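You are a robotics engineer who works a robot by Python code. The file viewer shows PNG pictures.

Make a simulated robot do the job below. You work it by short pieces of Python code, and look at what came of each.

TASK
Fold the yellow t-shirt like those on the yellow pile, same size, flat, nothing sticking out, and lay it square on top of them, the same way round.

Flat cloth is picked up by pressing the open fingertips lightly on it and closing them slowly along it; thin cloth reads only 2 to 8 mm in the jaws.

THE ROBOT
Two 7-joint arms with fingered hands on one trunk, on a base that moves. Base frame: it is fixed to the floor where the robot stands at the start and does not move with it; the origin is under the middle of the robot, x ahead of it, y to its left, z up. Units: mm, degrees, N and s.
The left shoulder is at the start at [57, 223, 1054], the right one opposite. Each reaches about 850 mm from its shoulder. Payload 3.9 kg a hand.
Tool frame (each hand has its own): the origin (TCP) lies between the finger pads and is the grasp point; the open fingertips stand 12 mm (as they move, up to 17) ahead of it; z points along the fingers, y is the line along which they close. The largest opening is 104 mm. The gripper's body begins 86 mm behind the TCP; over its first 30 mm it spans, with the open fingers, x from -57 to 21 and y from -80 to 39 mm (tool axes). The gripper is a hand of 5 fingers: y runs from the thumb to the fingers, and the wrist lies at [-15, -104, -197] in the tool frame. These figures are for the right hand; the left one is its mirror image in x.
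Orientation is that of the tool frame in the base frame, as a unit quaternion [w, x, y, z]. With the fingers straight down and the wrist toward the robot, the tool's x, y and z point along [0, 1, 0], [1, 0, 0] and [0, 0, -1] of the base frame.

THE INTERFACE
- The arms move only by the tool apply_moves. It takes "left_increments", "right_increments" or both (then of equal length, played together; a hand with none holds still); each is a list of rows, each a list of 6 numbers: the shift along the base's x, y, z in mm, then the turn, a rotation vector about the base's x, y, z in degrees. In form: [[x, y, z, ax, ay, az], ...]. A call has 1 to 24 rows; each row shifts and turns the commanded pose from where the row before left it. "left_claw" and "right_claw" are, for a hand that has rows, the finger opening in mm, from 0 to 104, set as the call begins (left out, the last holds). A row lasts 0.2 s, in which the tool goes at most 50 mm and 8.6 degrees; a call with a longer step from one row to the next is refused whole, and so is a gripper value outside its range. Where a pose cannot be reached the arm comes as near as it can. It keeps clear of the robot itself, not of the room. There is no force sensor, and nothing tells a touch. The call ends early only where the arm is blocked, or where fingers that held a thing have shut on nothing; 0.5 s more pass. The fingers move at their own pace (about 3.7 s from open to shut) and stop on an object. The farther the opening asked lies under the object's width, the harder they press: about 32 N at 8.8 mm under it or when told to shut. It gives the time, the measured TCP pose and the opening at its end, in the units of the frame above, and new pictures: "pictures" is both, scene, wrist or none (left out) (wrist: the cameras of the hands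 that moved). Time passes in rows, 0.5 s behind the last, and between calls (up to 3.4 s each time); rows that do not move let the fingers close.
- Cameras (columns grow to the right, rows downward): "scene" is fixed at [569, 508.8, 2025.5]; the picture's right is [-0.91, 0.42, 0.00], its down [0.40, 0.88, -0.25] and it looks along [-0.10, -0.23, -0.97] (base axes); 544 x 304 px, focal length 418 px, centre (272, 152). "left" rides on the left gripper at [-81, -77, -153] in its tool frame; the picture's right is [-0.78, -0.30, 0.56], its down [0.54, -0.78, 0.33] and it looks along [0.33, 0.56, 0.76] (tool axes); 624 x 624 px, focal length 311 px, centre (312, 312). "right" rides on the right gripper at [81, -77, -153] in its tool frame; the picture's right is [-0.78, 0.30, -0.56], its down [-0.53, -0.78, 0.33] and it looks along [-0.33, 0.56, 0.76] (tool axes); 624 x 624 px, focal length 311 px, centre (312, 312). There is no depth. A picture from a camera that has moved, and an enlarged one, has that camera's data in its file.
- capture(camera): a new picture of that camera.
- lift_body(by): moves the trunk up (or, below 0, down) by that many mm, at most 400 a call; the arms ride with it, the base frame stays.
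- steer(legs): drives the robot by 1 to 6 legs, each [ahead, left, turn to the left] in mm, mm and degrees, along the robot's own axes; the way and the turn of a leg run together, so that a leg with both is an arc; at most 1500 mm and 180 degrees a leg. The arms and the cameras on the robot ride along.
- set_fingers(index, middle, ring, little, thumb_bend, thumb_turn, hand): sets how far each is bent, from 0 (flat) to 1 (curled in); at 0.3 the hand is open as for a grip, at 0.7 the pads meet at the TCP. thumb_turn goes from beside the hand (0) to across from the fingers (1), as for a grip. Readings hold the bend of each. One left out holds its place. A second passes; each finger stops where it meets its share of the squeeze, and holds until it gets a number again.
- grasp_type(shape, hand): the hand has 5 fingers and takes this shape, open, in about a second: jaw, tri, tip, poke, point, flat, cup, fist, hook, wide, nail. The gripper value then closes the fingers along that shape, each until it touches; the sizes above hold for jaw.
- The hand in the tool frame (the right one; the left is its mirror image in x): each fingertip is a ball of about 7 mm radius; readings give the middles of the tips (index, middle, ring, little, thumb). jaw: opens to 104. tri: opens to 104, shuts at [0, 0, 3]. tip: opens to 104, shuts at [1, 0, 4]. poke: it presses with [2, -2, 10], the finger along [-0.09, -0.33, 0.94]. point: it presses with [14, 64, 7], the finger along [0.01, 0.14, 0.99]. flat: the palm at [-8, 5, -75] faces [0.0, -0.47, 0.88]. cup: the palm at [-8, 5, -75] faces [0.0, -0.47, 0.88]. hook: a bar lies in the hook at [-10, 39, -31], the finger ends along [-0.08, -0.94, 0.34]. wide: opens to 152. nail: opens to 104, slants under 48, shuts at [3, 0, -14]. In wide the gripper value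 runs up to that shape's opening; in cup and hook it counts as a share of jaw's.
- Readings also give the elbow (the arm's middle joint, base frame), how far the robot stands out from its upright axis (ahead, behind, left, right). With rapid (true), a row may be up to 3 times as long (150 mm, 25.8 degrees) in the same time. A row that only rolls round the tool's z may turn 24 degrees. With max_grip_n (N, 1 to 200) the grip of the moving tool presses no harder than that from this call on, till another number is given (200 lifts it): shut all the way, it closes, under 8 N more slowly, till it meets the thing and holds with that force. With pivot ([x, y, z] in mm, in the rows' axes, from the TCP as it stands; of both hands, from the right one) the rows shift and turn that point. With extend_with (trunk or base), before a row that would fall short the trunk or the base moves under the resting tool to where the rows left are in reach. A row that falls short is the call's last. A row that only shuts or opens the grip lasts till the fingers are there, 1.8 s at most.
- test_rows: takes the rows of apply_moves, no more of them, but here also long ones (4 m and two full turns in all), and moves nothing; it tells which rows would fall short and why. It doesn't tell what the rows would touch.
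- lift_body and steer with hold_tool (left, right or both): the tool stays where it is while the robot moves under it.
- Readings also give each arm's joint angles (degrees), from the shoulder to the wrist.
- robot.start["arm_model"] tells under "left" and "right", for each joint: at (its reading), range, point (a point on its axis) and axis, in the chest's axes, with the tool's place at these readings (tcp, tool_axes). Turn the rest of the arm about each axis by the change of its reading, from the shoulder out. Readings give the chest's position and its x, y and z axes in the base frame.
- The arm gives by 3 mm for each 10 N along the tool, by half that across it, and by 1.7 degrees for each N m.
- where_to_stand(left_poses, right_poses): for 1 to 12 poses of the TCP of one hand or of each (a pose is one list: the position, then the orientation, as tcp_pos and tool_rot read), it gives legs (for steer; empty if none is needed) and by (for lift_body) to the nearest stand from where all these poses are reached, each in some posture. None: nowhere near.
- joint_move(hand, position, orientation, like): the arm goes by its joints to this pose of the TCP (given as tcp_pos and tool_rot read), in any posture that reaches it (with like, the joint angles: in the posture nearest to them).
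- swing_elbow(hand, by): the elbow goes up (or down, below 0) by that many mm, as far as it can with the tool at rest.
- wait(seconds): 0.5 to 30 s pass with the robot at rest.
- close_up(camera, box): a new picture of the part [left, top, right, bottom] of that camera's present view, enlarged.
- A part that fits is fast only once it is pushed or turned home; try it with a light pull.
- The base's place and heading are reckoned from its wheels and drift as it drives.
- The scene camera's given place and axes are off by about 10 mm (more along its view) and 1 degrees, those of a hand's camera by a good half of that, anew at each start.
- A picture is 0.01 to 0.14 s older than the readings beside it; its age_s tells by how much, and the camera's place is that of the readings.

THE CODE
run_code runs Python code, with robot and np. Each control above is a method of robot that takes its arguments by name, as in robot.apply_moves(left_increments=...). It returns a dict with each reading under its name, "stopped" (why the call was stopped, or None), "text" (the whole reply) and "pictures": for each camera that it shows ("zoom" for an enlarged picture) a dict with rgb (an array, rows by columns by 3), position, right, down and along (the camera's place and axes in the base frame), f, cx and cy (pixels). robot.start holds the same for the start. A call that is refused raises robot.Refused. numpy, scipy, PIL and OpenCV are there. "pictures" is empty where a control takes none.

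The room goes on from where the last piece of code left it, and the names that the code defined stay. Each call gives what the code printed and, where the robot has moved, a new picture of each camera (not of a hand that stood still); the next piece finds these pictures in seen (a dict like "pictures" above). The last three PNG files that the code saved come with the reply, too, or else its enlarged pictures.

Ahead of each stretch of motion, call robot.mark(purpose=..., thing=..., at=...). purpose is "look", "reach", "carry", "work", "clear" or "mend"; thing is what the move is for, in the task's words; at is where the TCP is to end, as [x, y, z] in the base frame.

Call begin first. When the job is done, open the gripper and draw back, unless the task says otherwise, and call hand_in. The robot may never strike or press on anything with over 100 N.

Request:
begin()

```text
The code runs in /workdir/runs/start0.
time: 0.0
left_tcp_pos: [375.7, 473.8, 1056.6]
left_tool_rot: [-0.001, 0.707, 0.707, -0.001]
left_finger_gap: 103.7
left_shape: jaw
left_bend: [0.3, 0.3, 0.3, 0.3, 0.3, 0.97]
left_fingertips: [[-5.6, 58.0, 3.9], [11.1, 59.3, 3.4], [27.5, 60.3, -0.2], [43.5, 57.6, -18.3], [-0.1, -59.2, 2.0]]
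left_joint angles: [20.1, 83.3, 37.3, 110.0, 87.9, -102.2, 16.2]
left_elbow: [77.0, 550.0, 1031.0]
right_tcp_pos: [434.6, 45.4, 1080.3]
right_tool_rot: [-0.001, 0.707, 0.707, -0.001]
right_finger_gap: 103.7
right_shape: jaw
right_bend: [0.3, 0.3, 0.3, 0.3, 0.3, 0.97]
right_fingertips: [[6.3, 58.0, 2.6], [-11.2, 59.0, 4.5], [-27.6, 58.6, -0.1], [-42.9, 56.6, -18.9], [-0.5, -58.4, 1.9]]
right_joint angles: [122.4, 9.8, -71.8, 100.7, -101.1, 107.6, -93.0]
right_elbow: [354.0, -260.0, 1187.0]
trunk travel left (down, up): [-178.0, 213.0]
robot x, y, heading: [2.7, 1.1, -0.0]
stands out: [510.0, 420.0, 620.0, 320.0]
chest position: [18.1, 2.4, 1059.9]
chest axes: [[0.9866, -0.0004, -0.1632], [0.0, 1.0, -0.0023], [0.1632, 0.0023, 0.9866]]
at 0 s; pictures: scene, right, left
```

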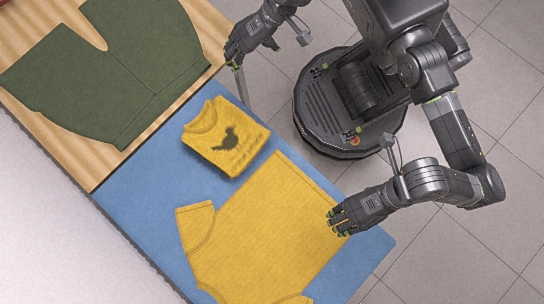

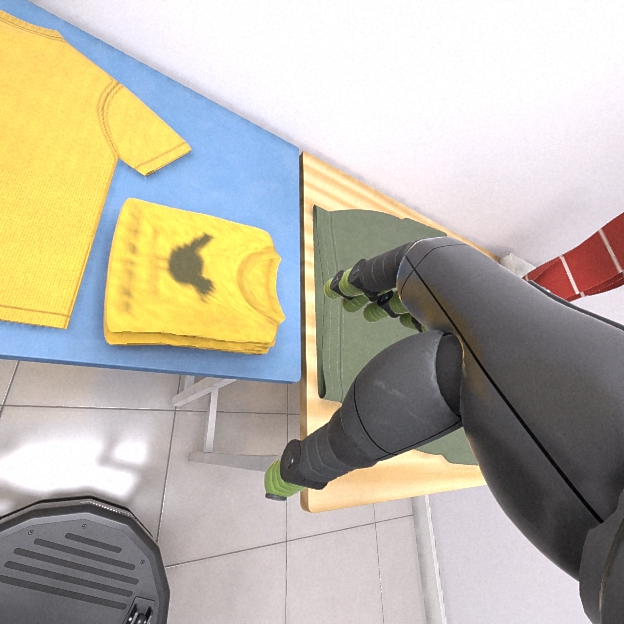

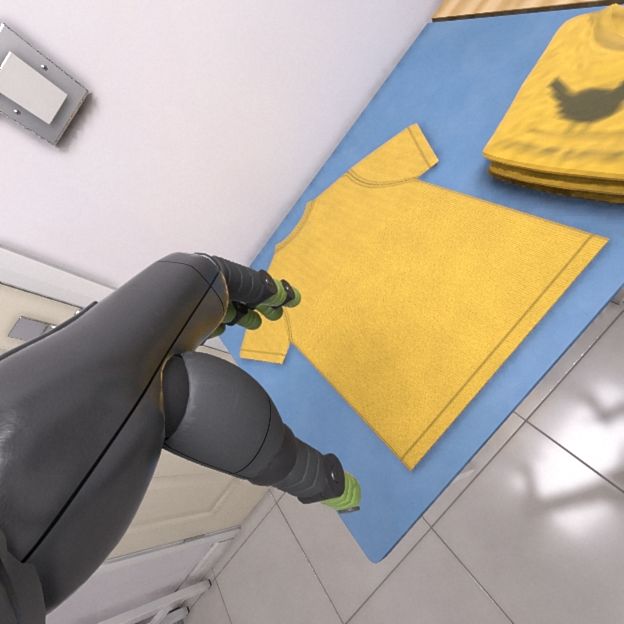

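```python
import numpy as np, cv2
from PIL import Image
print(robot.start.keys())
for k,v in robot.start['pictures'].items():
    print(k,{kk:(vv if kk!='rgb' else vv.shape) for kk,vv in v.items()})
print(robot.start['arm_model'])
z=robot.close_up(camera='scene',box=[160,80,300,190])
print({kk:(vv if kk!='rgb' else vv.shape) for kk,vv in z['pictures']['zoom'].items()})
z=robot.close_up(camera='right',box=[80,170,320,390])
z=robot.close_up(camera='left',box=[444,0,624,230])
```

```text
dict_keys(['stopped', 'text', 'time', 'left_tcp_pos', 'left_tool_rot', 'left_finger_gap', 'left_shape', 'left_bend', 'left_fingertips', 'left_joint angles', 'left_elbow', 'right_tcp_pos', 'right_tool_rot', 'right_finger_gap', 'right_shape', 'right_bend', 'right_fingertips', 'right_joint angles', 'right_elbow', 'trunk travel left (down, up)', 'robot x, y, heading', 'stands out', 'chest position', 'chest axes', 'pictures', 'arm_model'])
scene {'position': array([ 569. ,  508.8, 2025.5]), 'right': array([-0.9095,  0.4158,  0.    ]), 'down': array([ 0.4025,  0.8805, -0.2502]), 'along': array([-0.104 , -0.2276, -0.9682]), 'f': 417.6, 'cx': 272.0, 'cy': 152.0, 'age_s': 0.104, 'rgb': (304, 544, 3)}
right {'position': array([ 358.2,  126.7, 1232.9]), 'right': array([ 0.2961, -0.7766,  0.5561]), 'down': array([-0.7779, -0.5338, -0.3313]), 'along': array([ 0.5541, -0.3346, -0.7622]), 'f': 310.9, 'cx': 312.0, 'cy': 312.0, 'age_s': 0.1, 'rgb': (624, 624, 3)}
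left {'position': array([ 298.3,  393.2, 1208.9]), 'right': array([-0.2979, -0.7756, -0.5564]), 'down': array([-0.7763,  0.5361, -0.3316]), 'along': array([ 0.5555,  0.3331, -0.7618]), 'f': 310.9, 'cx': 312.0, 'cy': 312.0, 'age_s': 0.097, 'rgb': (624, 624, 3)}
{'left': {'at': [20.05, 83.3, 37.25, 110.02, 87.94, -102.2, 16.16], 'range': [[-66.0, 170.0], [-23.0, 147.0], [-147.0, 147.0], [2.0, 144.0], [-164.0, 164.0], [-115.0, 115.0], [-172.0, 172.0]], 'point': [[38.8, 151.1, 0.8], [38.7, 220.6, 1.0], [42.7, 318.3, -9.6], [62.6, 547.5, -17.4], [114.9, 539.9, 66.1], [216.5, 483.3, 235.6], [256.4, 483.4, 197.7]], 'axis': [[0.0004, -1.0, -0.0023], [0.939, -0.0004, 0.3439], [-0.0397, -0.9934, 0.1073], [0.8403, -0.0913, -0.5344], [-0.4944, 0.2754, -0.8244], [-0.1922, -0.9596, -0.2053], [-0.7241, -0.0025, 0.6896]], 'slides': [False, False, False, False, False, False, False], 'tcp': [351.8, 469.0, 58.0], 'tool_axes': [[0.0002, 1.0, 0.0039], [0.9866, -0.0008, 0.1633], [0.1633, 0.0038, -0.9866]]}, 'right': {'at': [122.38, 9.83, -71.84, 100.7, -101.13, 107.57, -92.98], 'range': [[-66.0, 170.0], [-23.0, 147.0], [-147.0, 147.0], [2.0, 144.0], [-164.0, 164.0], [-115.0, 115.0], [-172.0, 172.0]], 'point': [[38.9, -156.0, 0.1], [38.9, -225.5, 0.0], [120.6, -242.3, 51.9], [310.7, -263.0, 180.0], [309.1, -170.8, 215.7], [271.2, 24.7, 266.7], [311.0, 24.9, 228.8]], 'axis': [[0.0004, -1.0, -0.0023], [0.5364, 0.0021, -0.8439], [0.8316, -0.1716, 0.5282], [-0.5545, -0.3091, 0.7727], [-0.1845, 0.951, 0.2481], [-0.6891, 0.0548, -0.7226], [0.7238, 0.003, -0.69]], 'slides': [False, False, False, False, False, False, False], 'tcp': [406.3, 40.5, 89.2], 'tool_axes': [[-0.0003, 1.0, 0.0041], [0.9867, -0.0004, 0.1628], [0.1628, 0.0041, -0.9867]]}}
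{'position': array([ 569. ,  508.8, 2025.5]), 'right': array([-0.9095,  0.4158,  0.    ]), 'down': array([ 0.4025,  0.8805, -0.2502]), 'along': array([-0.104 , -0.2276, -0.9682]), 'f': 1154.1, 'cx': 388.1, 'cy': 199.0, 'age_s': 0.104, 'rgb': (304, 544, 3)}
at 0 s; pictures: 002_zoom.png, 003_zoom.png, 004_zoom.png
```

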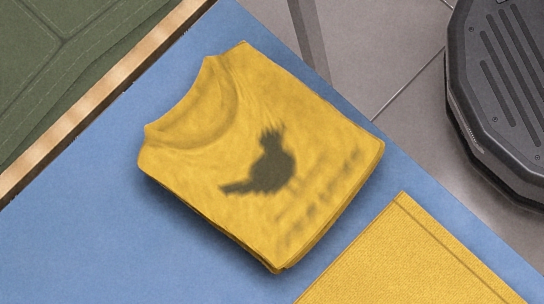

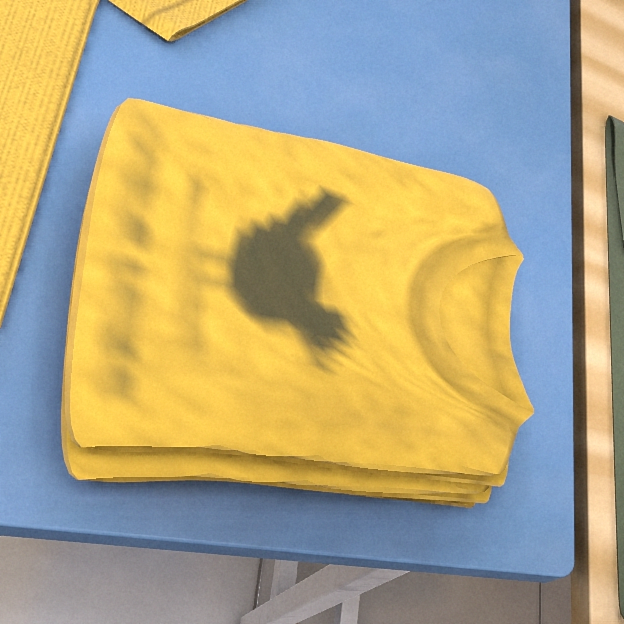

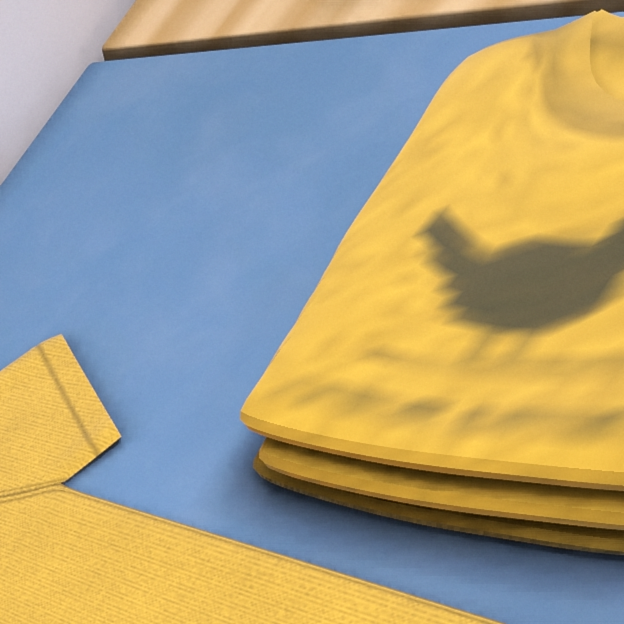

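```python
P0=robot.start['pictures']
def ray(c,u,v):
    d=np.array(c['along'])+np.array(c['right'])*(u-c['cx'])/c['f']+np.array(c['down'])*(v-c['cy'])/c['f']
    return np.array(c['position'],float),d/np.linalg.norm(d)
def onz(c,u,v,z):
    o,d=ray(c,u,v); return o+d*(z-o[2])/d[2]
def proj(c,p):
    q=np.array(p,float)-c['position']; w=q@c['along']
    return np.array([c['cx']+c['f']*(q@c['right'])/w, c['cy']+c['f']*(q@c['down'])/w])
def tri(obs):
    A=np.zeros((3,3));b=np.zeros(3)
    for c,u,v in obs:
        o,d=ray(c,u,v);M=np.eye(3)-np.outer(d,d);A+=M;b+=M@o
    p=np.linalg.solve(A,b)
    return p,[np.round(proj(c,p)-[u,v],1) for c,u,v in obs]
S,R,L=P0['scene'],P0['right'],P0['left']
for n,o in {'hemR':[(S,277,149),(R,67,328),(L,609,239)],
 'sleeveR_out':[(S,175,208),(R,191,149),(L,415,123)],
 'sleeveR_in':[(S,211,200),(R,146,176),(L,439,162)],
 'pitR':[(S,216,212),(R,118,158),(L,417,178)],
 'tabfar':[(S,90,194),(R,300,149),(L,430,22)],
 'tabnearL':[(S,396,241),(L,376,562)],
 'pileBotFar':[(S,231,178),(R,129,198),(L,484,153)],
 }.items():
    print(n,*tri(o))
z1=robot.close_up(camera='scene',box=[150,170,400,304])['pictures']['zoom']
z2=robot.close_up(camera='left',box=[220,100,470,380])['pictures']['zoom']
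z3=robot.close_up(camera='right',box=[0,0,220,220])['pictures']['zoom']
```

```text
hemR [438.42088501 220.10522185 828.21493184] [array([-5.4,  0.6]), array([-19.7,   5.1]), array([ 8. , -2.5])]
sleeveR_out [768.39679858 259.40809659 833.16114381] [array([-3. , -0.2]), array([-9. , -1.2]), array([ 3.8, -4. ])]
sleeveR_in [669.42119651 276.50780889 829.95631534] [array([-4.4, -1. ]), array([-13.7,  -0.5]), array([ 3.1, -3.4])]
pitR [669.0593951  314.06363969 829.84187016] [array([-4.3, -1.1]), array([-13.1,  -1.4]), array([ 2.4, -1.8])]
tabfar [974.85253648 119.42132269 828.23565176] [array([-1.9, -0.4]), array([-5.5,  0.2]), array([ 2.4, -5.3])]
tabnearL [242.77073222 602.31746184 825.27700879] [array([-4.7,  0.3]), array([-0.3, 15.2])]
pileBotFar [590.40253035 252.59497476 877.42504663] [array([-4.1, -0.9]), array([-14.2,   0.9]), array([ 2.5, -3.4])]
at 0 s; pictures: 005_zoom.png, 006_zoom.png, 007_zoom.png
```

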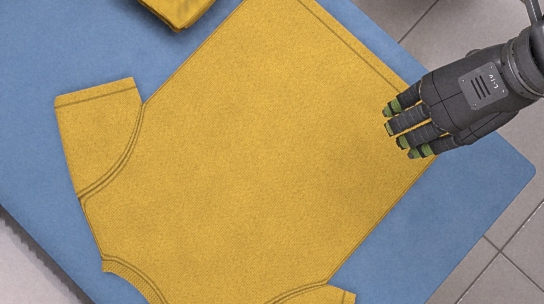

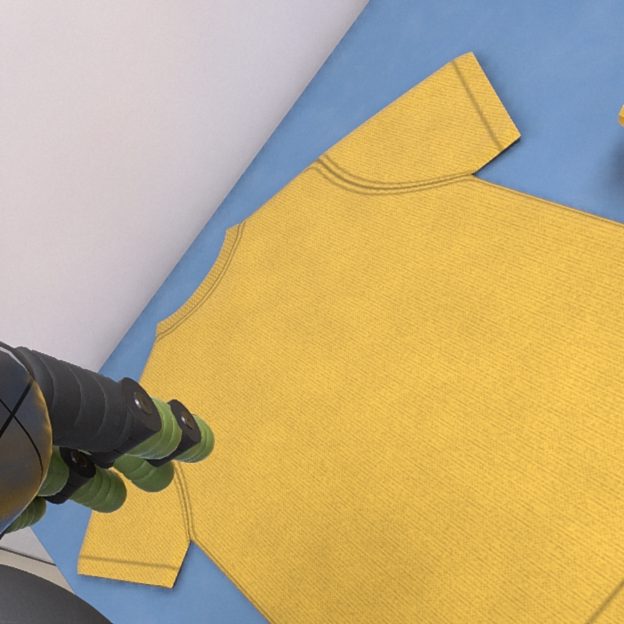

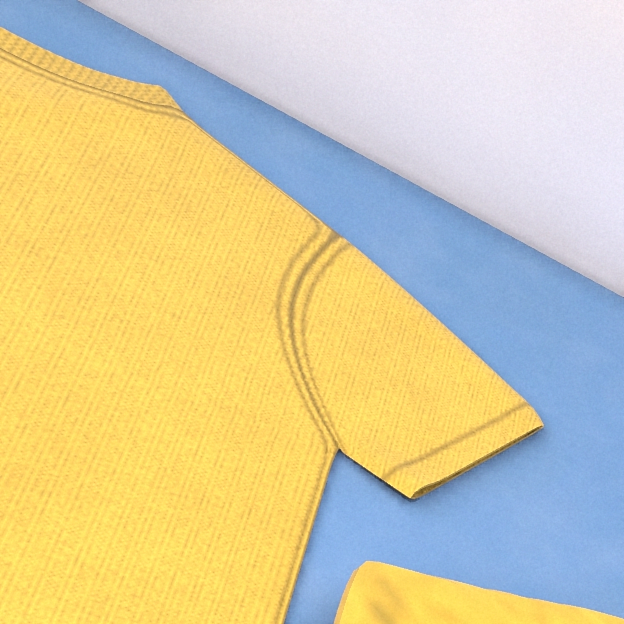

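```python
def save(img,name,scale=1):
    im=Image.fromarray(np.asarray(img).astype(np.uint8))
    if scale!=1: im=im.resize((int(im.width*scale),int(im.height*scale)),Image.LANCZOS)
    im.save(name)
def ymask(rgb):
    h=cv2.cvtColor(rgb.astype(np.uint8),cv2.COLOR_RGB2HSV)
    return ((h[...,0]>15)&(h[...,0]<32)&(h[...,1]>125)&(h[...,2]>70)).astype(np.uint8)
for n,c in [('S',S),('R',R),('L',L)]:
    m=ymask(c['rgb'])
    cs,_=cv2.findContours(m,cv2.RETR_EXTERNAL,cv2.CHAIN_APPROX_NONE)
    for k in cs:
        if cv2.contourArea(k)>1500:
            print(n,cv2.contourArea(k),cv2.approxPolyDP(k,1.8,True).reshape(-1,2).tolist())
def ortho(c,z,x0=200,x1=1100,y0=-100,y1=1000,s=1.0):
    # image: up=+x, left=+y
    ys=np.arange(y1,y0,-1/s); xs=np.arange(x1,x0,-1/s)
    Y,X=np.meshgrid(ys,xs)
    q=np.stack([X,Y,np.full_like(X,z)],-1)-c['position']
    w=q@c['along']
    u=c['cx']+c['f']*(q@c['right'])/w; v=c['cy']+c['f']*(q@c['down'])/w
    u[w<=1]=-10
    im=cv2.remap(c['rgb'].astype(np.uint8),(u-.5).astype(np.float32),(v-.5).astype(np.float32),cv2.INTER_CUBIC)
    return im
def grid(im,x0=200,x1=1100,y0=-100,y1=1000,s=1.0,step=100):
    im=im.copy()
    for x in range(int(np.ceil(x0/step)*step),x1+1,step):
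        r=int((x1-x)*s); ov=im.copy(); cv2.line(ov,(0,r),(im.shape[1],r),(255,255,255),1); im=cv2.addWeighted(ov,.4,im,.6,0); cv2.putText(im,str(x),(2,r-2),0,.4,(255,0,0),1)
    for y in range(int(np.ceil(y0/step)*step),y1+1,step):
        r=int((y1-y)*s); ov=im.copy(); cv2.line(ov,(r,0),(r,im.shape[0]),(255,255,255),1); im=cv2.addWeighted(ov,.4,im,.6,0); cv2.putText(im,str(y),(r+2,12),0,.4,(255,0,0),1)
    return im
for n,c in [('S',S),('R',R),('L',L)]:
    save(grid(ortho(c,830)),f'o{n}.png')
```

```text
S 16213.0 [[278, 151], [218, 211], [213, 211], [209, 201], [176, 210], [183, 244], [198, 287], [210, 292], [220, 303], [311, 303], [311, 300], [300, 296], [299, 292], [348, 237], [339, 236], [332, 230], [334, 226], [331, 227], [332, 225], [329, 226], [327, 223], [329, 219], [326, 218], [326, 214], [334, 205], [336, 206], [335, 203]]
S 4003.5 [[218, 96], [207, 101], [201, 113], [185, 126], [182, 139], [229, 177], [233, 177], [256, 154], [269, 132]]
R 21765.5 [[128, 200], [118, 221], [110, 257], [105, 305], [107, 340], [116, 344], [165, 343], [254, 353], [266, 351], [267, 346], [273, 343], [277, 324], [283, 318], [274, 293], [275, 269], [279, 258], [273, 250], [269, 237], [262, 231], [216, 218], [133, 199]]
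R 32086.0 [[0, 12], [0, 319], [65, 327], [116, 159], [120, 156], [146, 174], [186, 152], [188, 147], [131, 94], [61, 40], [57, 33], [36, 28]]
L 59215.5 [[415, 125], [363, 160], [308, 204], [298, 226], [284, 242], [277, 246], [269, 270], [270, 274], [268, 274], [271, 278], [272, 276], [276, 279], [281, 278], [290, 286], [290, 283], [300, 295], [299, 301], [292, 307], [281, 308], [282, 313], [274, 320], [269, 319], [257, 309], [261, 315], [254, 311], [259, 315], [261, 322], [256, 328], [247, 331], [241, 352], [242, 356], [281, 361], [288, 342], [292, 341], [409, 468], [606, 240], [416, 180], [415, 177], [436, 159]]
L 16453.0 [[617, 2], [610, 3], [612, 5], [599, 13], [575, 18], [559, 30], [484, 150], [484, 154], [492, 160], [489, 168], [492, 175], [502, 179], [512, 178], [533, 183], [535, 187], [541, 184], [573, 191], [571, 195], [623, 202], [623, 197], [620, 196], [623, 195], [623, 102], [617, 110], [606, 117], [592, 122], [577, 122], [565, 118], [560, 113], [558, 101], [550, 86], [557, 79], [570, 93], [577, 93], [589, 88], [614, 89], [623, 82], [623, 8], [619, 7]]
at 0 s; pictures: oS.png, oR.png, oL.png
```

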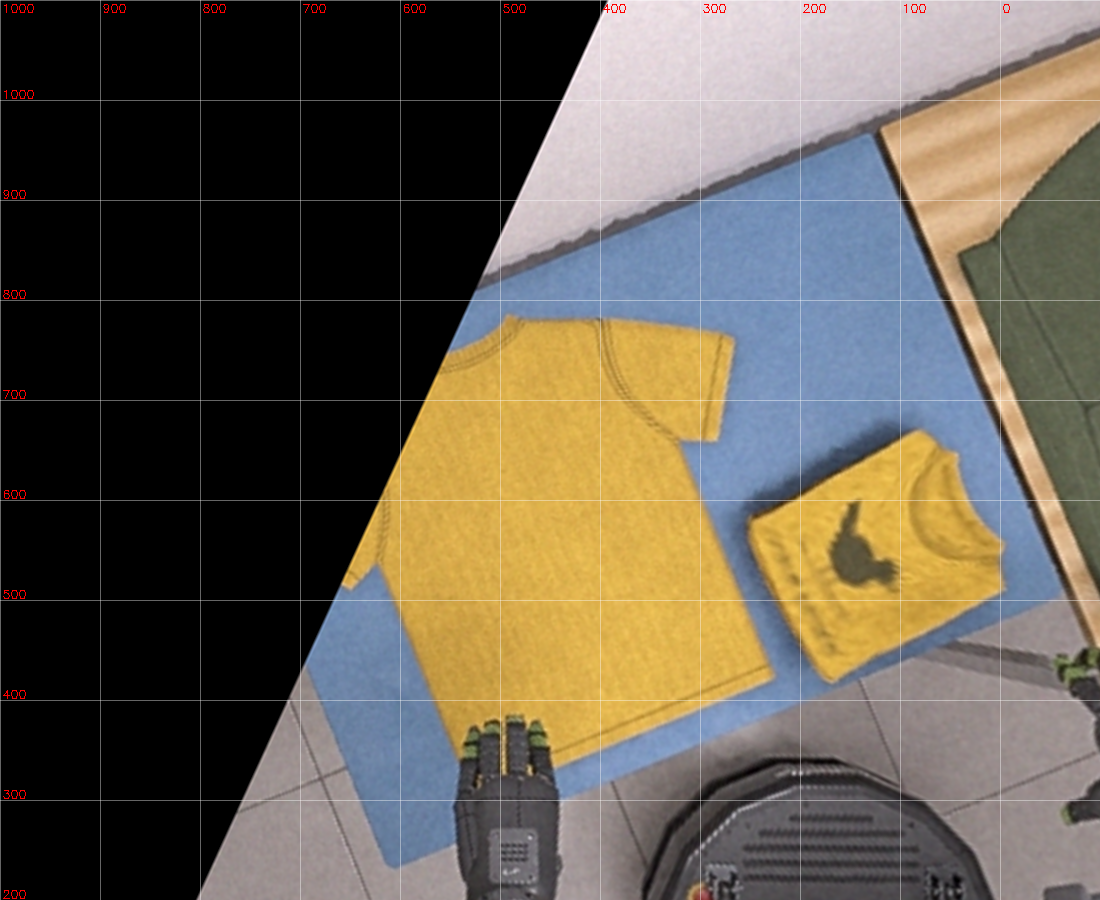

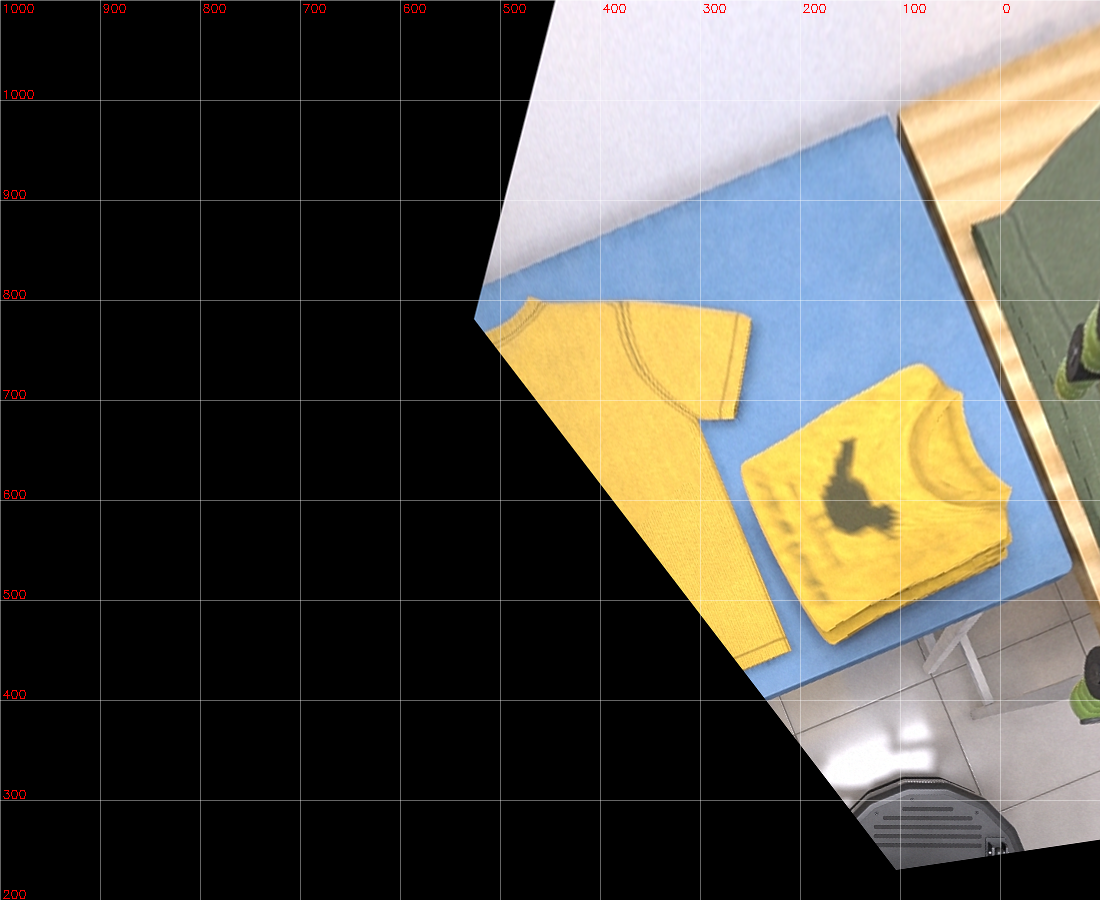

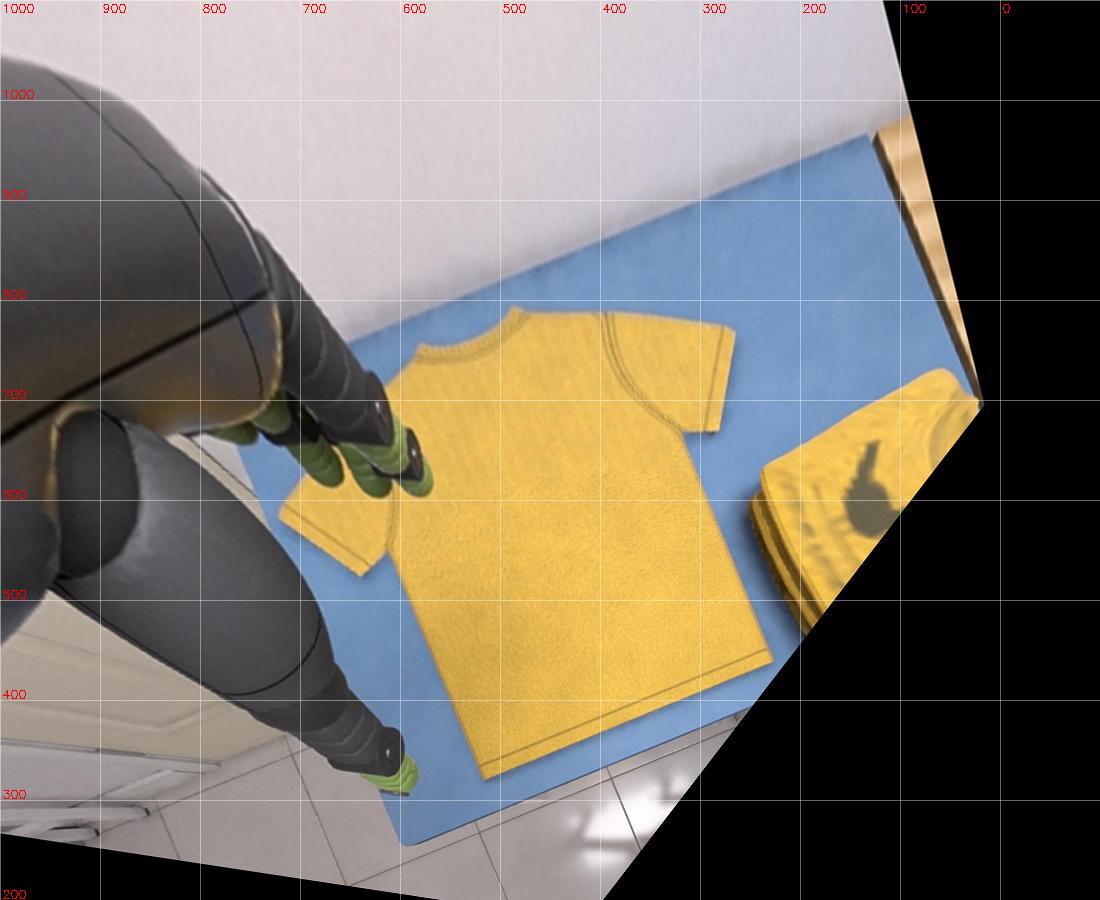

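```python
def cu(cam,box): return robot.close_up(camera=cam,box=box)['pictures']['zoom']
za=cu('right',[110,110,214,214]); zb=cu('right',[20,270,144,394]); zc=cu('right',[200,260,310,370])
```

```text
at 0 s; pictures: 008_zoom.png, 009_zoom.png, 010_zoom.png
```

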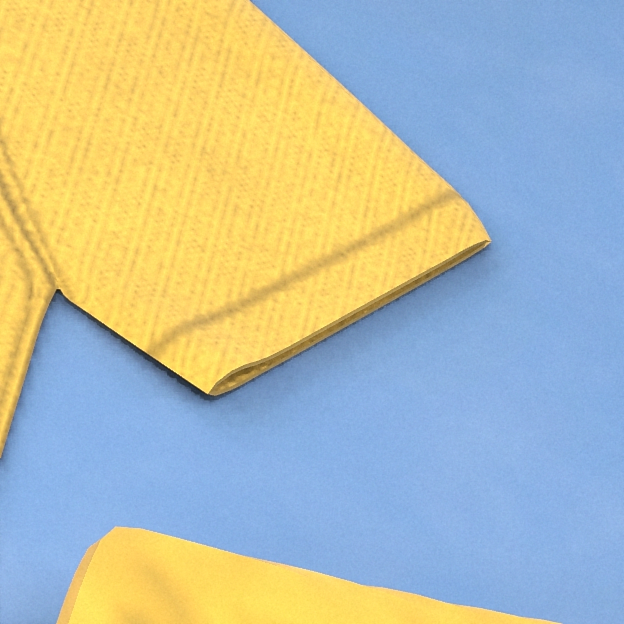

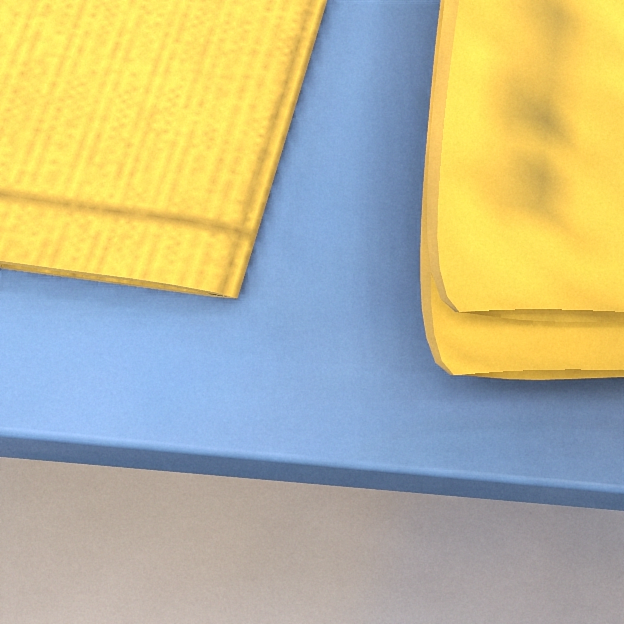

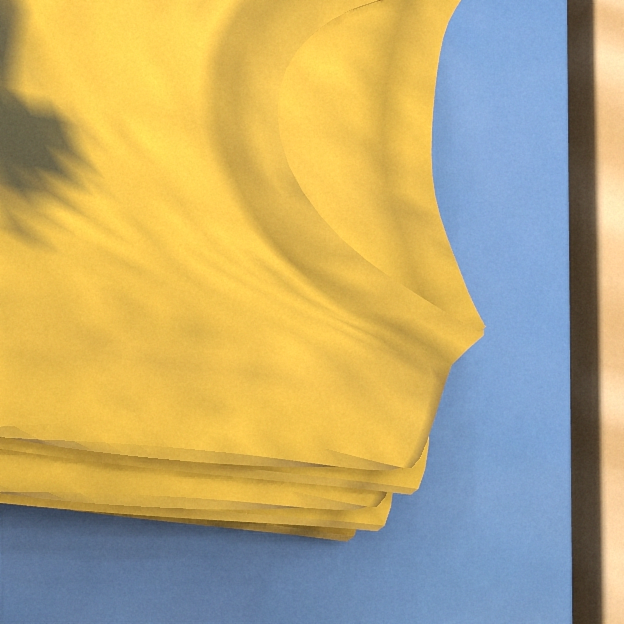

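```python
zd=cu('left',[520,150,624,254]); ze=cu('left',[350,390,454,494]); zf=cu('left',[220,280,324,384])
```

```text
at 0 s; pictures: 011_zoom.png, 012_zoom.png, 013_zoom.png
```

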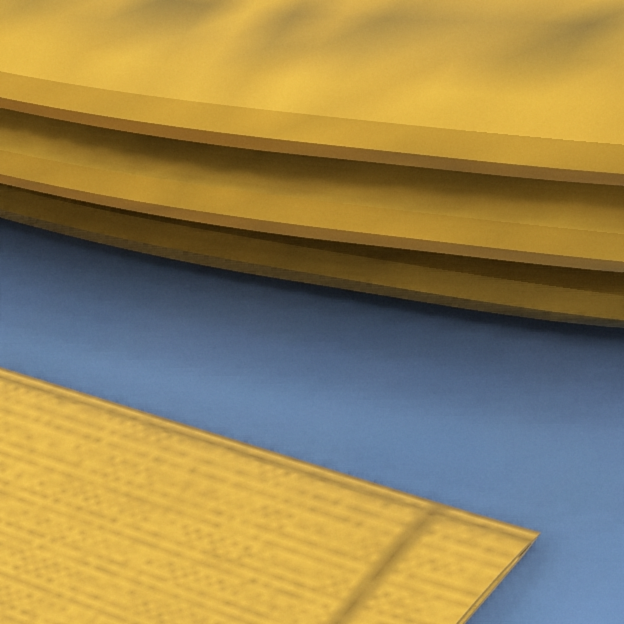

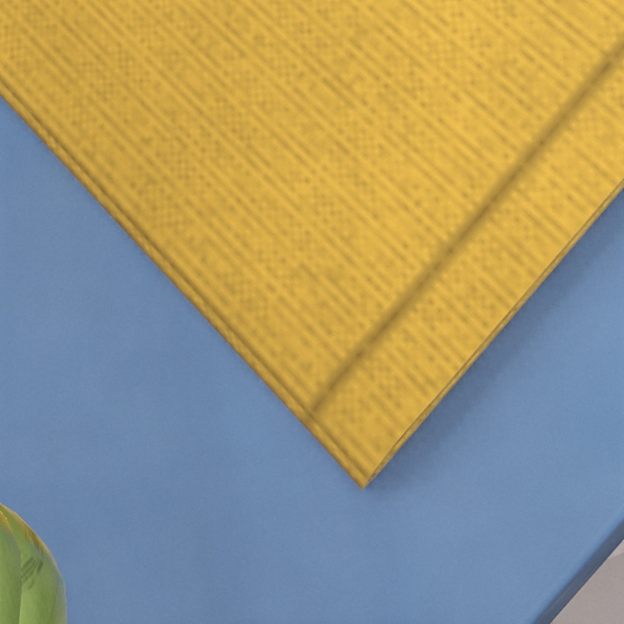

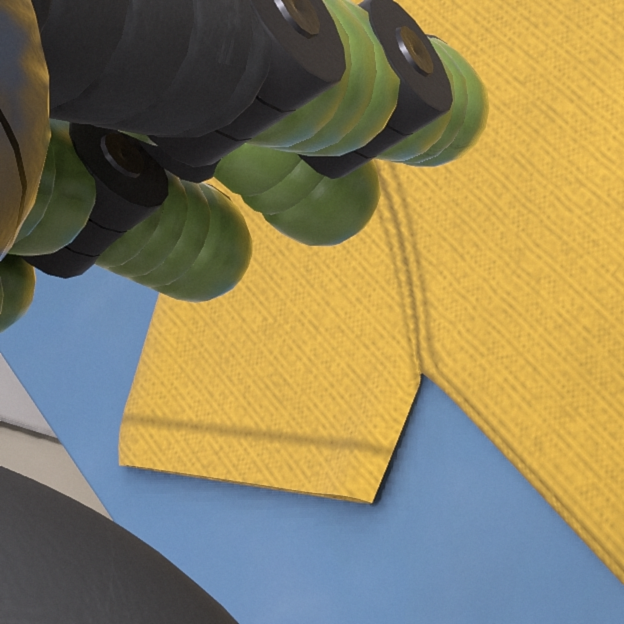

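```python
sa=cu('scene',[170,90,280,151.5]); sb=cu('scene',[160,185,260,241]); sc=cu('scene',[300,190,410,251.5])
for z in (sa,sb,sc,za,zb,zc,zd,ze,zf): print(z['f'],z['cx'],z['cy'])
```

```text
2064.3 504.3 306.5
2267.1 608.6 -179.1
2064.3 -138.3 -187.8
1865.4 1212.0 1212.0
1564.5 1469.4 211.4
1763.6 635.3 295.0
1865.4 -1248.0 972.0
1865.4 -228.0 -468.0
1865.4 552.0 192.0
at 0 s; pictures: 014_zoom.png, 015_zoom.png, 016_zoom.png
```

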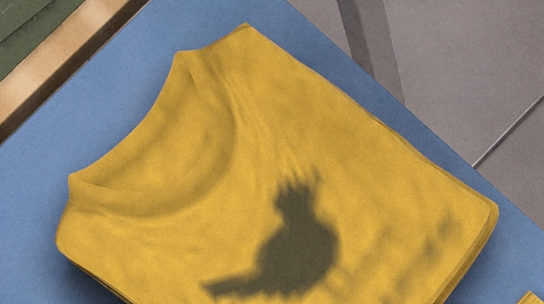

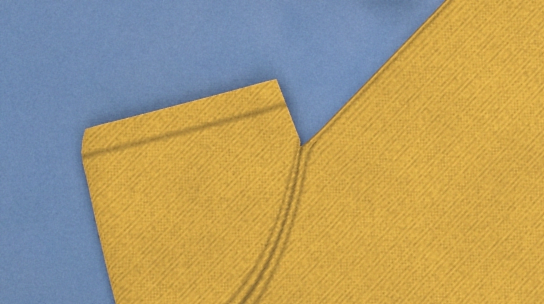

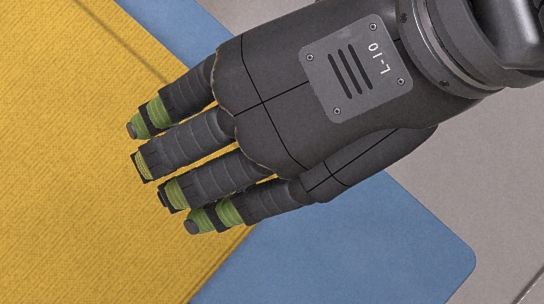

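```python
sd=cu('scene',[190,130,300,191.5]); se=cu('scene',[190,30,300,91.5]); sf=cu('scene',[190,242.5,320,304])
for z in (sd,se,sf): print(z['f'],z['cx'],z['cy'])
```

```text
2064.3 405.5 108.7
2064.3 405.5 603.1
1747.6 343.1 -332.1
at 0 s; pictures: 017_zoom.png, 018_zoom.png, 019_zoom.png
```

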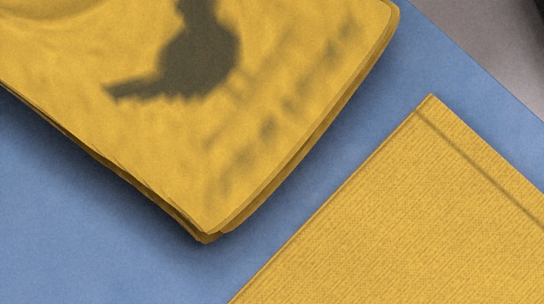

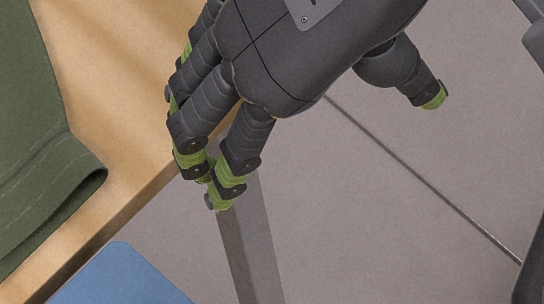

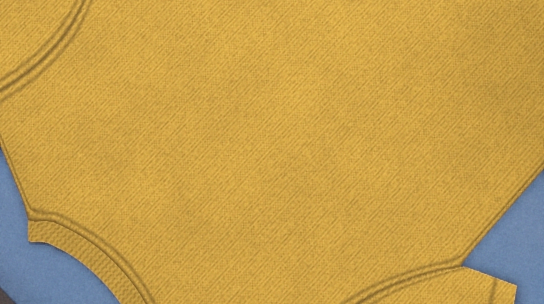

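```python
from scipy.spatial.transform import Rotation as Rot
from scipy.optimize import least_squares
def qR(q): return Rot.from_quat([q[1],q[2],q[3],q[0]])
def Rq(r):
    q=r.as_quat(); return [q[3],q[0],q[1],q[2]]
st=robot.start
def tips(st,h): return np.array(st[h+'_tcp_pos'])+qR(st[h+'_tool_rot']).apply(np.array(st[h+'_fingertips']))
tl,tr=tips(st,'left'),tips(st,'right')
zg=cu('left',[290,430,394,534]); zh=cu('right',[310,250,414,354]); zi=cu('right',[240,420,344,524])
def draw(c,pts,r=7):
    im=c['rgb'].astype(np.uint8).copy()
    for p in pts:
        u=proj(c,p); d=(np.array(p)-c['position'])@c['along']
        cv2.circle(im,(int(u[0]),int(u[1])),int(r*c['f']/d),(255,0,0),1)
    return im
save(np.hstack([draw(zf,tl),draw(zg,tl)]),'a.png')
save(np.hstack([draw(zh,tr),draw(zi,tr)]),'b.png')
save(np.hstack([draw(sc,tl),draw(se,tr)]),'c.png')
for c,t in [(zf,tl),(zg,tl),(zh,tr),(zi,tr),(sc,tl),(se,tr)]: print([np.round(proj(c,p)).tolist() for p in t])
```

```text
[[454.0, 81.0], [344.0, 148.0], [224.0, 205.0], [24.0, 245.0], [768.0, 1161.0]]
[[34.0, -819.0], [-76.0, -752.0], [-196.0, -695.0], [-396.0, -655.0], [348.0, 261.0]]
[[112.0, 260.0], [214.0, 340.0], [337.0, 402.0], [539.0, 433.0], [-192.0, 1345.0]]
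[[532.0, -760.0], [634.0, -680.0], [757.0, -618.0], [959.0, -587.0], [228.0, 325.0]]
[[89.0, 140.0], [102.0, 174.0], [117.0, 207.0], [143.0, 234.0], [317.0, 46.0]]
[[164.0, 210.0], [149.0, 183.0], [136.0, 152.0], [123.0, 107.0], [371.0, 110.0]]
at 0 s; pictures: a.png, b.png, c.png
```

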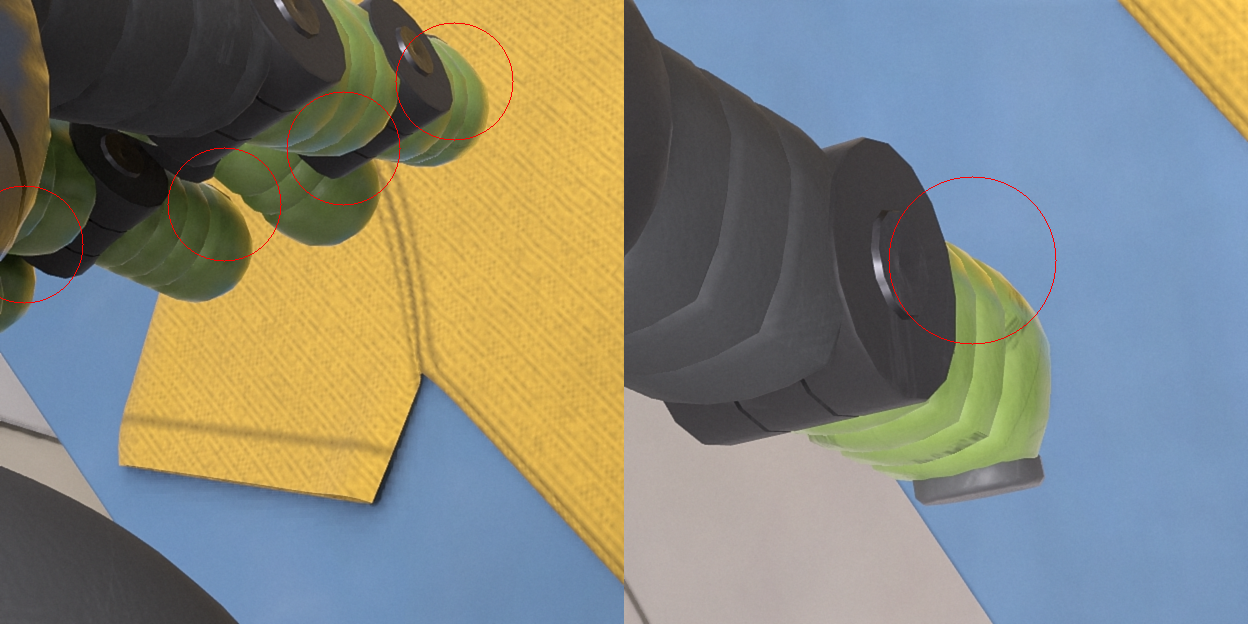

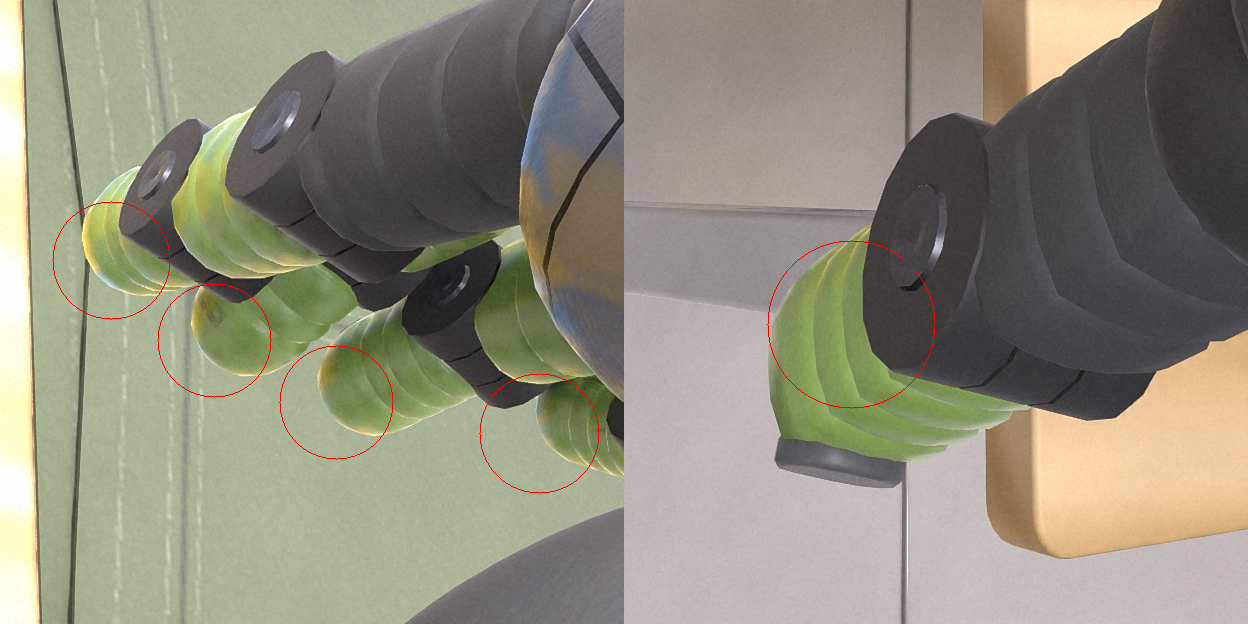

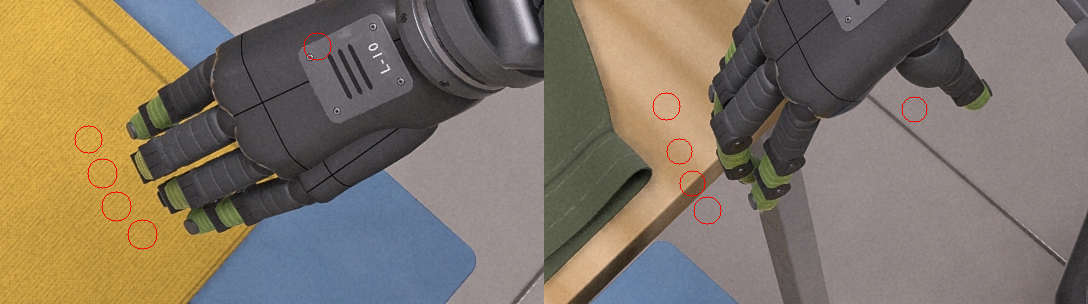

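```python
CORR={'scene':np.zeros(6),'left':np.zeros(6),'right':np.zeros(6)}
def fix(c,name,corr=None):
    k=(corr or CORR)[name]
    M=np.stack([c['right'],c['down'],c['along']],1)
    U,_,Vt=np.linalg.svd(M); M=U@Vt
    M2=M@Rot.from_rotvec(np.radians(k[3:])).as_matrix()
    d=dict(c); d['position']=np.array(c['position'])+M@k[:3]; d['right'],d['down'],d['along']=M2.T
    return d
z003=dict(R); z003.update(f=310.9*2.6,cx=(312-80)*2.6,cy=(312-160)*2.6)
z004=dict(L); s=624/230; z004.update(f=310.9*s,cx=(312-394)*s,cy=312*s)
# name: (kind, obs)
PTS={
'hemR':('t',[('scene',sd,431,93),('right',zb,239,298),('left',zd,540,535)]),
'slRin':('t',[('scene',sb,276,79),('right',za,211,395),('left',z2,521,138)]),
'slRout':('t',[('scene',sb,86,128),('right',za,491,241),('left',z2,472,52)]),
'pitR':('t',[('scene',sb,302,146),('right',za,58,290),('left',z2,471,175)]),
'colR':('t',[('scene',sf,28,241),('right',z3,163,85),('left',z2,226,230)]),
'pitL':('t',[('scene',sf,463,265),('left',zf,421,374)]),
'slLin':('t',[('scene',sf,517,285),('left',zf,374,503)]),
'pcolN':('f',[('scene',sa,177,51),('right',zc,485,330)]),
'pcolF':('f',[('scene',sa,69,176),('right',z003,523,259),('left',z004,600,10)]),
}
KNOWN=[('left',zf,tl[0],430,108,4),('left',zf,tl[1],321,187,4),('left',zf,tl[2],194,243,4),('left',zg,tl[4],340,375,25),
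('right',zh,tr[0],140,238,4),('right',zh,tr[1],249,320,4),('right',zh,tr[2],374,379,4),('right',zi,tr[4],230,355,25),
('scene',sc,tl[0],141,126,3),('scene',sc,tl[3],200,222,3),('scene',se,tr[0],220,199,3),('scene',se,tr[4],432,97,3)]
names=list(PTS)
def unpack(x):
    corr={'scene':x[0:6],'left':x[6:12],'right':x[12:18]}
    return corr,x[18],x[19:].reshape(-1,3)
def res(x):
    corr,zt,pts=unpack(x); r=[]
    r+=list(corr['scene']/[7,7,12,.7,.7,.7])
    for h in('left','right'): r+=list(corr[h]/[4,4,4,.45,.45,.45])
    for n,p in zip(names,pts):
        k,obs=PTS[n]
        if k=='t': r.append((p[2]-zt)/1.0)
        for cn,c,u,v in obs: r+=list((proj(fix(c,cn,corr),p)-[u,v])/2.0)
    for cn,c,p,u,v,sg in KNOWN: r+=list((proj(fix(c,cn,corr),p)-[u,v])/(sg*1.5))
    return np.array(r)
x0=np.r_[np.zeros(18),830,np.concatenate([tri([(c,u,v) for _,c,u,v in PTS[n][1]])[0] for n in names])]
sol=least_squares(res,x0)
corr,zt,pts=unpack(sol.x); CORR=corr
cov=np.linalg.inv(sol.jac.T@sol.jac)
print(np.round(sol.fun,1)); print({k:np.round(v,2) for k,v in corr.items()},zt,np.sqrt(cov[18,18]))
for n,p in zip(names,pts): print(n,np.round(p,1))
```

```text
[-1.1 -0.1 -0.3 -0.6 -1.6 -0.1  0.4 -1.1  1.3 -0.1  0.4 -0.5 -0.6  0.5
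  0.7 -0.2 -0.6  0.1 -0.1  0.  -0.2 -0.  -0.1  0.  -0.   0.2 -0.2  0.4
 -0.2  0.4 -0.3 -0.6  0.2 -0.   0.2  0.   0.1 -0.1  0.  -0.6  0.1 -0.5
 -0.1 -0.4  0.3 -0.2 -0.   0.3  0.3  0.1 -0.1  0.3 -0.2  0.1 -0.4 -0.
  0.   0.2  0.2 -0.2  0.3  0.2  0.1  0.3  0.4  0.2  0.1  0.2 -0.6  0.4
 -0.3 -0.1  0.3  0.2  1.2 -0.5 -0.7  0.3 -0.6 -0.4 -0.7  0.5  0.  -0.5
 -0.1 -0.6  0.5  0.9 -1.1  0.8  0.1 -0.2 -0.3  0.1 -0.2 -1.2 -0. ]
{'scene': array([-7.4 , -0.7 , -3.11, -0.41, -1.13, -0.04]), 'left': array([ 1.7 , -4.51,  5.33, -0.06,  0.19, -0.22]), 'right': array([-2.49,  2.04,  2.72, -0.09, -0.27,  0.06])} 806.3100871732642 2.839730052865954
hemR [452.5 213.8 806.2]
slRin [694.6 273.6 806.6]
slRout [798.  255.6 806.5]
pitR [694.9 312.  805.7]
colR [824.6 489.9 806.3]
pitL [566.7 621.8 806.4]
slLin [539.4 648.2 806.5]
pcolN [5.901e+02 8.000e-01 8.555e+02]
pcolF [678.7  45.6 853.7]
at 0 s; pictures: none, as the robot has not moved
```

```python
ZT=805.
hemL=onz(fix(ze,'left'),364,488,806); hemR=pts[0]
print(hemL,hemR,np.linalg.norm(hemL-hemR))
d=hemL-hemR; TH=np.arctan2(-d[0],d[1]); print(np.degrees(TH))
EA=np.array([np.cos(TH),np.sin(TH),0]); EB=np.array([-np.sin(TH),np.cos(TH),0]); EZ=np.array([0,0,1.])
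def T(p): p=np.array(p,float); return np.array([p@EA,p@EB,p[2]])
def W(a,b,z): return a*EA+b*EB+z*EZ
def orthoT(c,z,a0=420,a1=1020,b0=-320,b1=520,s=1.3,step=50,gridon=True):
    bs=b1-(np.arange(int((b1-b0)*s))+.5)/s; as_=a1-(np.arange(int((a1-a0)*s))+.5)/s
    B,A=np.meshgrid(bs,as_)
    q=A[...,None]*EA+B[...,None]*EB+z*EZ-c['position']
    w=q@c['along']
    u=c['cx']+c['f']*(q@c['right'])/w; v=c['cy']+c['f']*(q@c['down'])/w
    u[w<=1]=-10
    im=cv2.remap(c['rgb'].astype(np.uint8),(u-.5).astype(np.float32),(v-.5).astype(np.float32),cv2.INTER_CUBIC)
    return grid(im,a0,a1,b0,b1,s,step) if gridon else im
for n,p in zip(names,pts): print(n,np.round(T(p),1))
print('hemL',T(hemL)); print('slLout',T(onz(fix(zf,'left'),120,465,806)),'colL',T(onz(fix(z2,'left'),157,324,806)),'shR',T(onz(fix(z2,'left'),322,158,806)))
save(orthoT(fix(L,'left'),806),'oL.png'); save(orthoT(fix(S,'scene'),806),'oS.png')
save(np.hstack([orthoT(fix(z003,'right'),853,480,780,-260,40,2,20),orthoT(fix(S,'scene'),853,480,780,-260,40,2,20)]),'oP.png')
```

```text
[326.12849749 519.68606271 806.        ] [452.51427787 213.84722022 806.16406532] 330.9241453521906
22.45252149382576
hemR [499.9  24.8 806.2]
slRin [746.5 -12.4 806.6]
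slRout [835.1 -68.6 806.5]
pitR [761.3  23.  805.7]
colR [949.2 137.8 806.3]
pitL [761.2 358.2 806.4]
slLin [746.1 393.1 806.5]
pcolN [ 545.7 -224.7  855.5]
pcolF [ 644.6 -217.1  853.7]
hemL [499.88407742 355.73769802 806.        ]
slLout [836.04661874 449.81611625 806.        ] colL [949.81901643 243.24919193 806.        ] shR [902.78354712  47.33493841 806.        ]
at 0 s; pictures: oL.png, oS.png, oP.png
```

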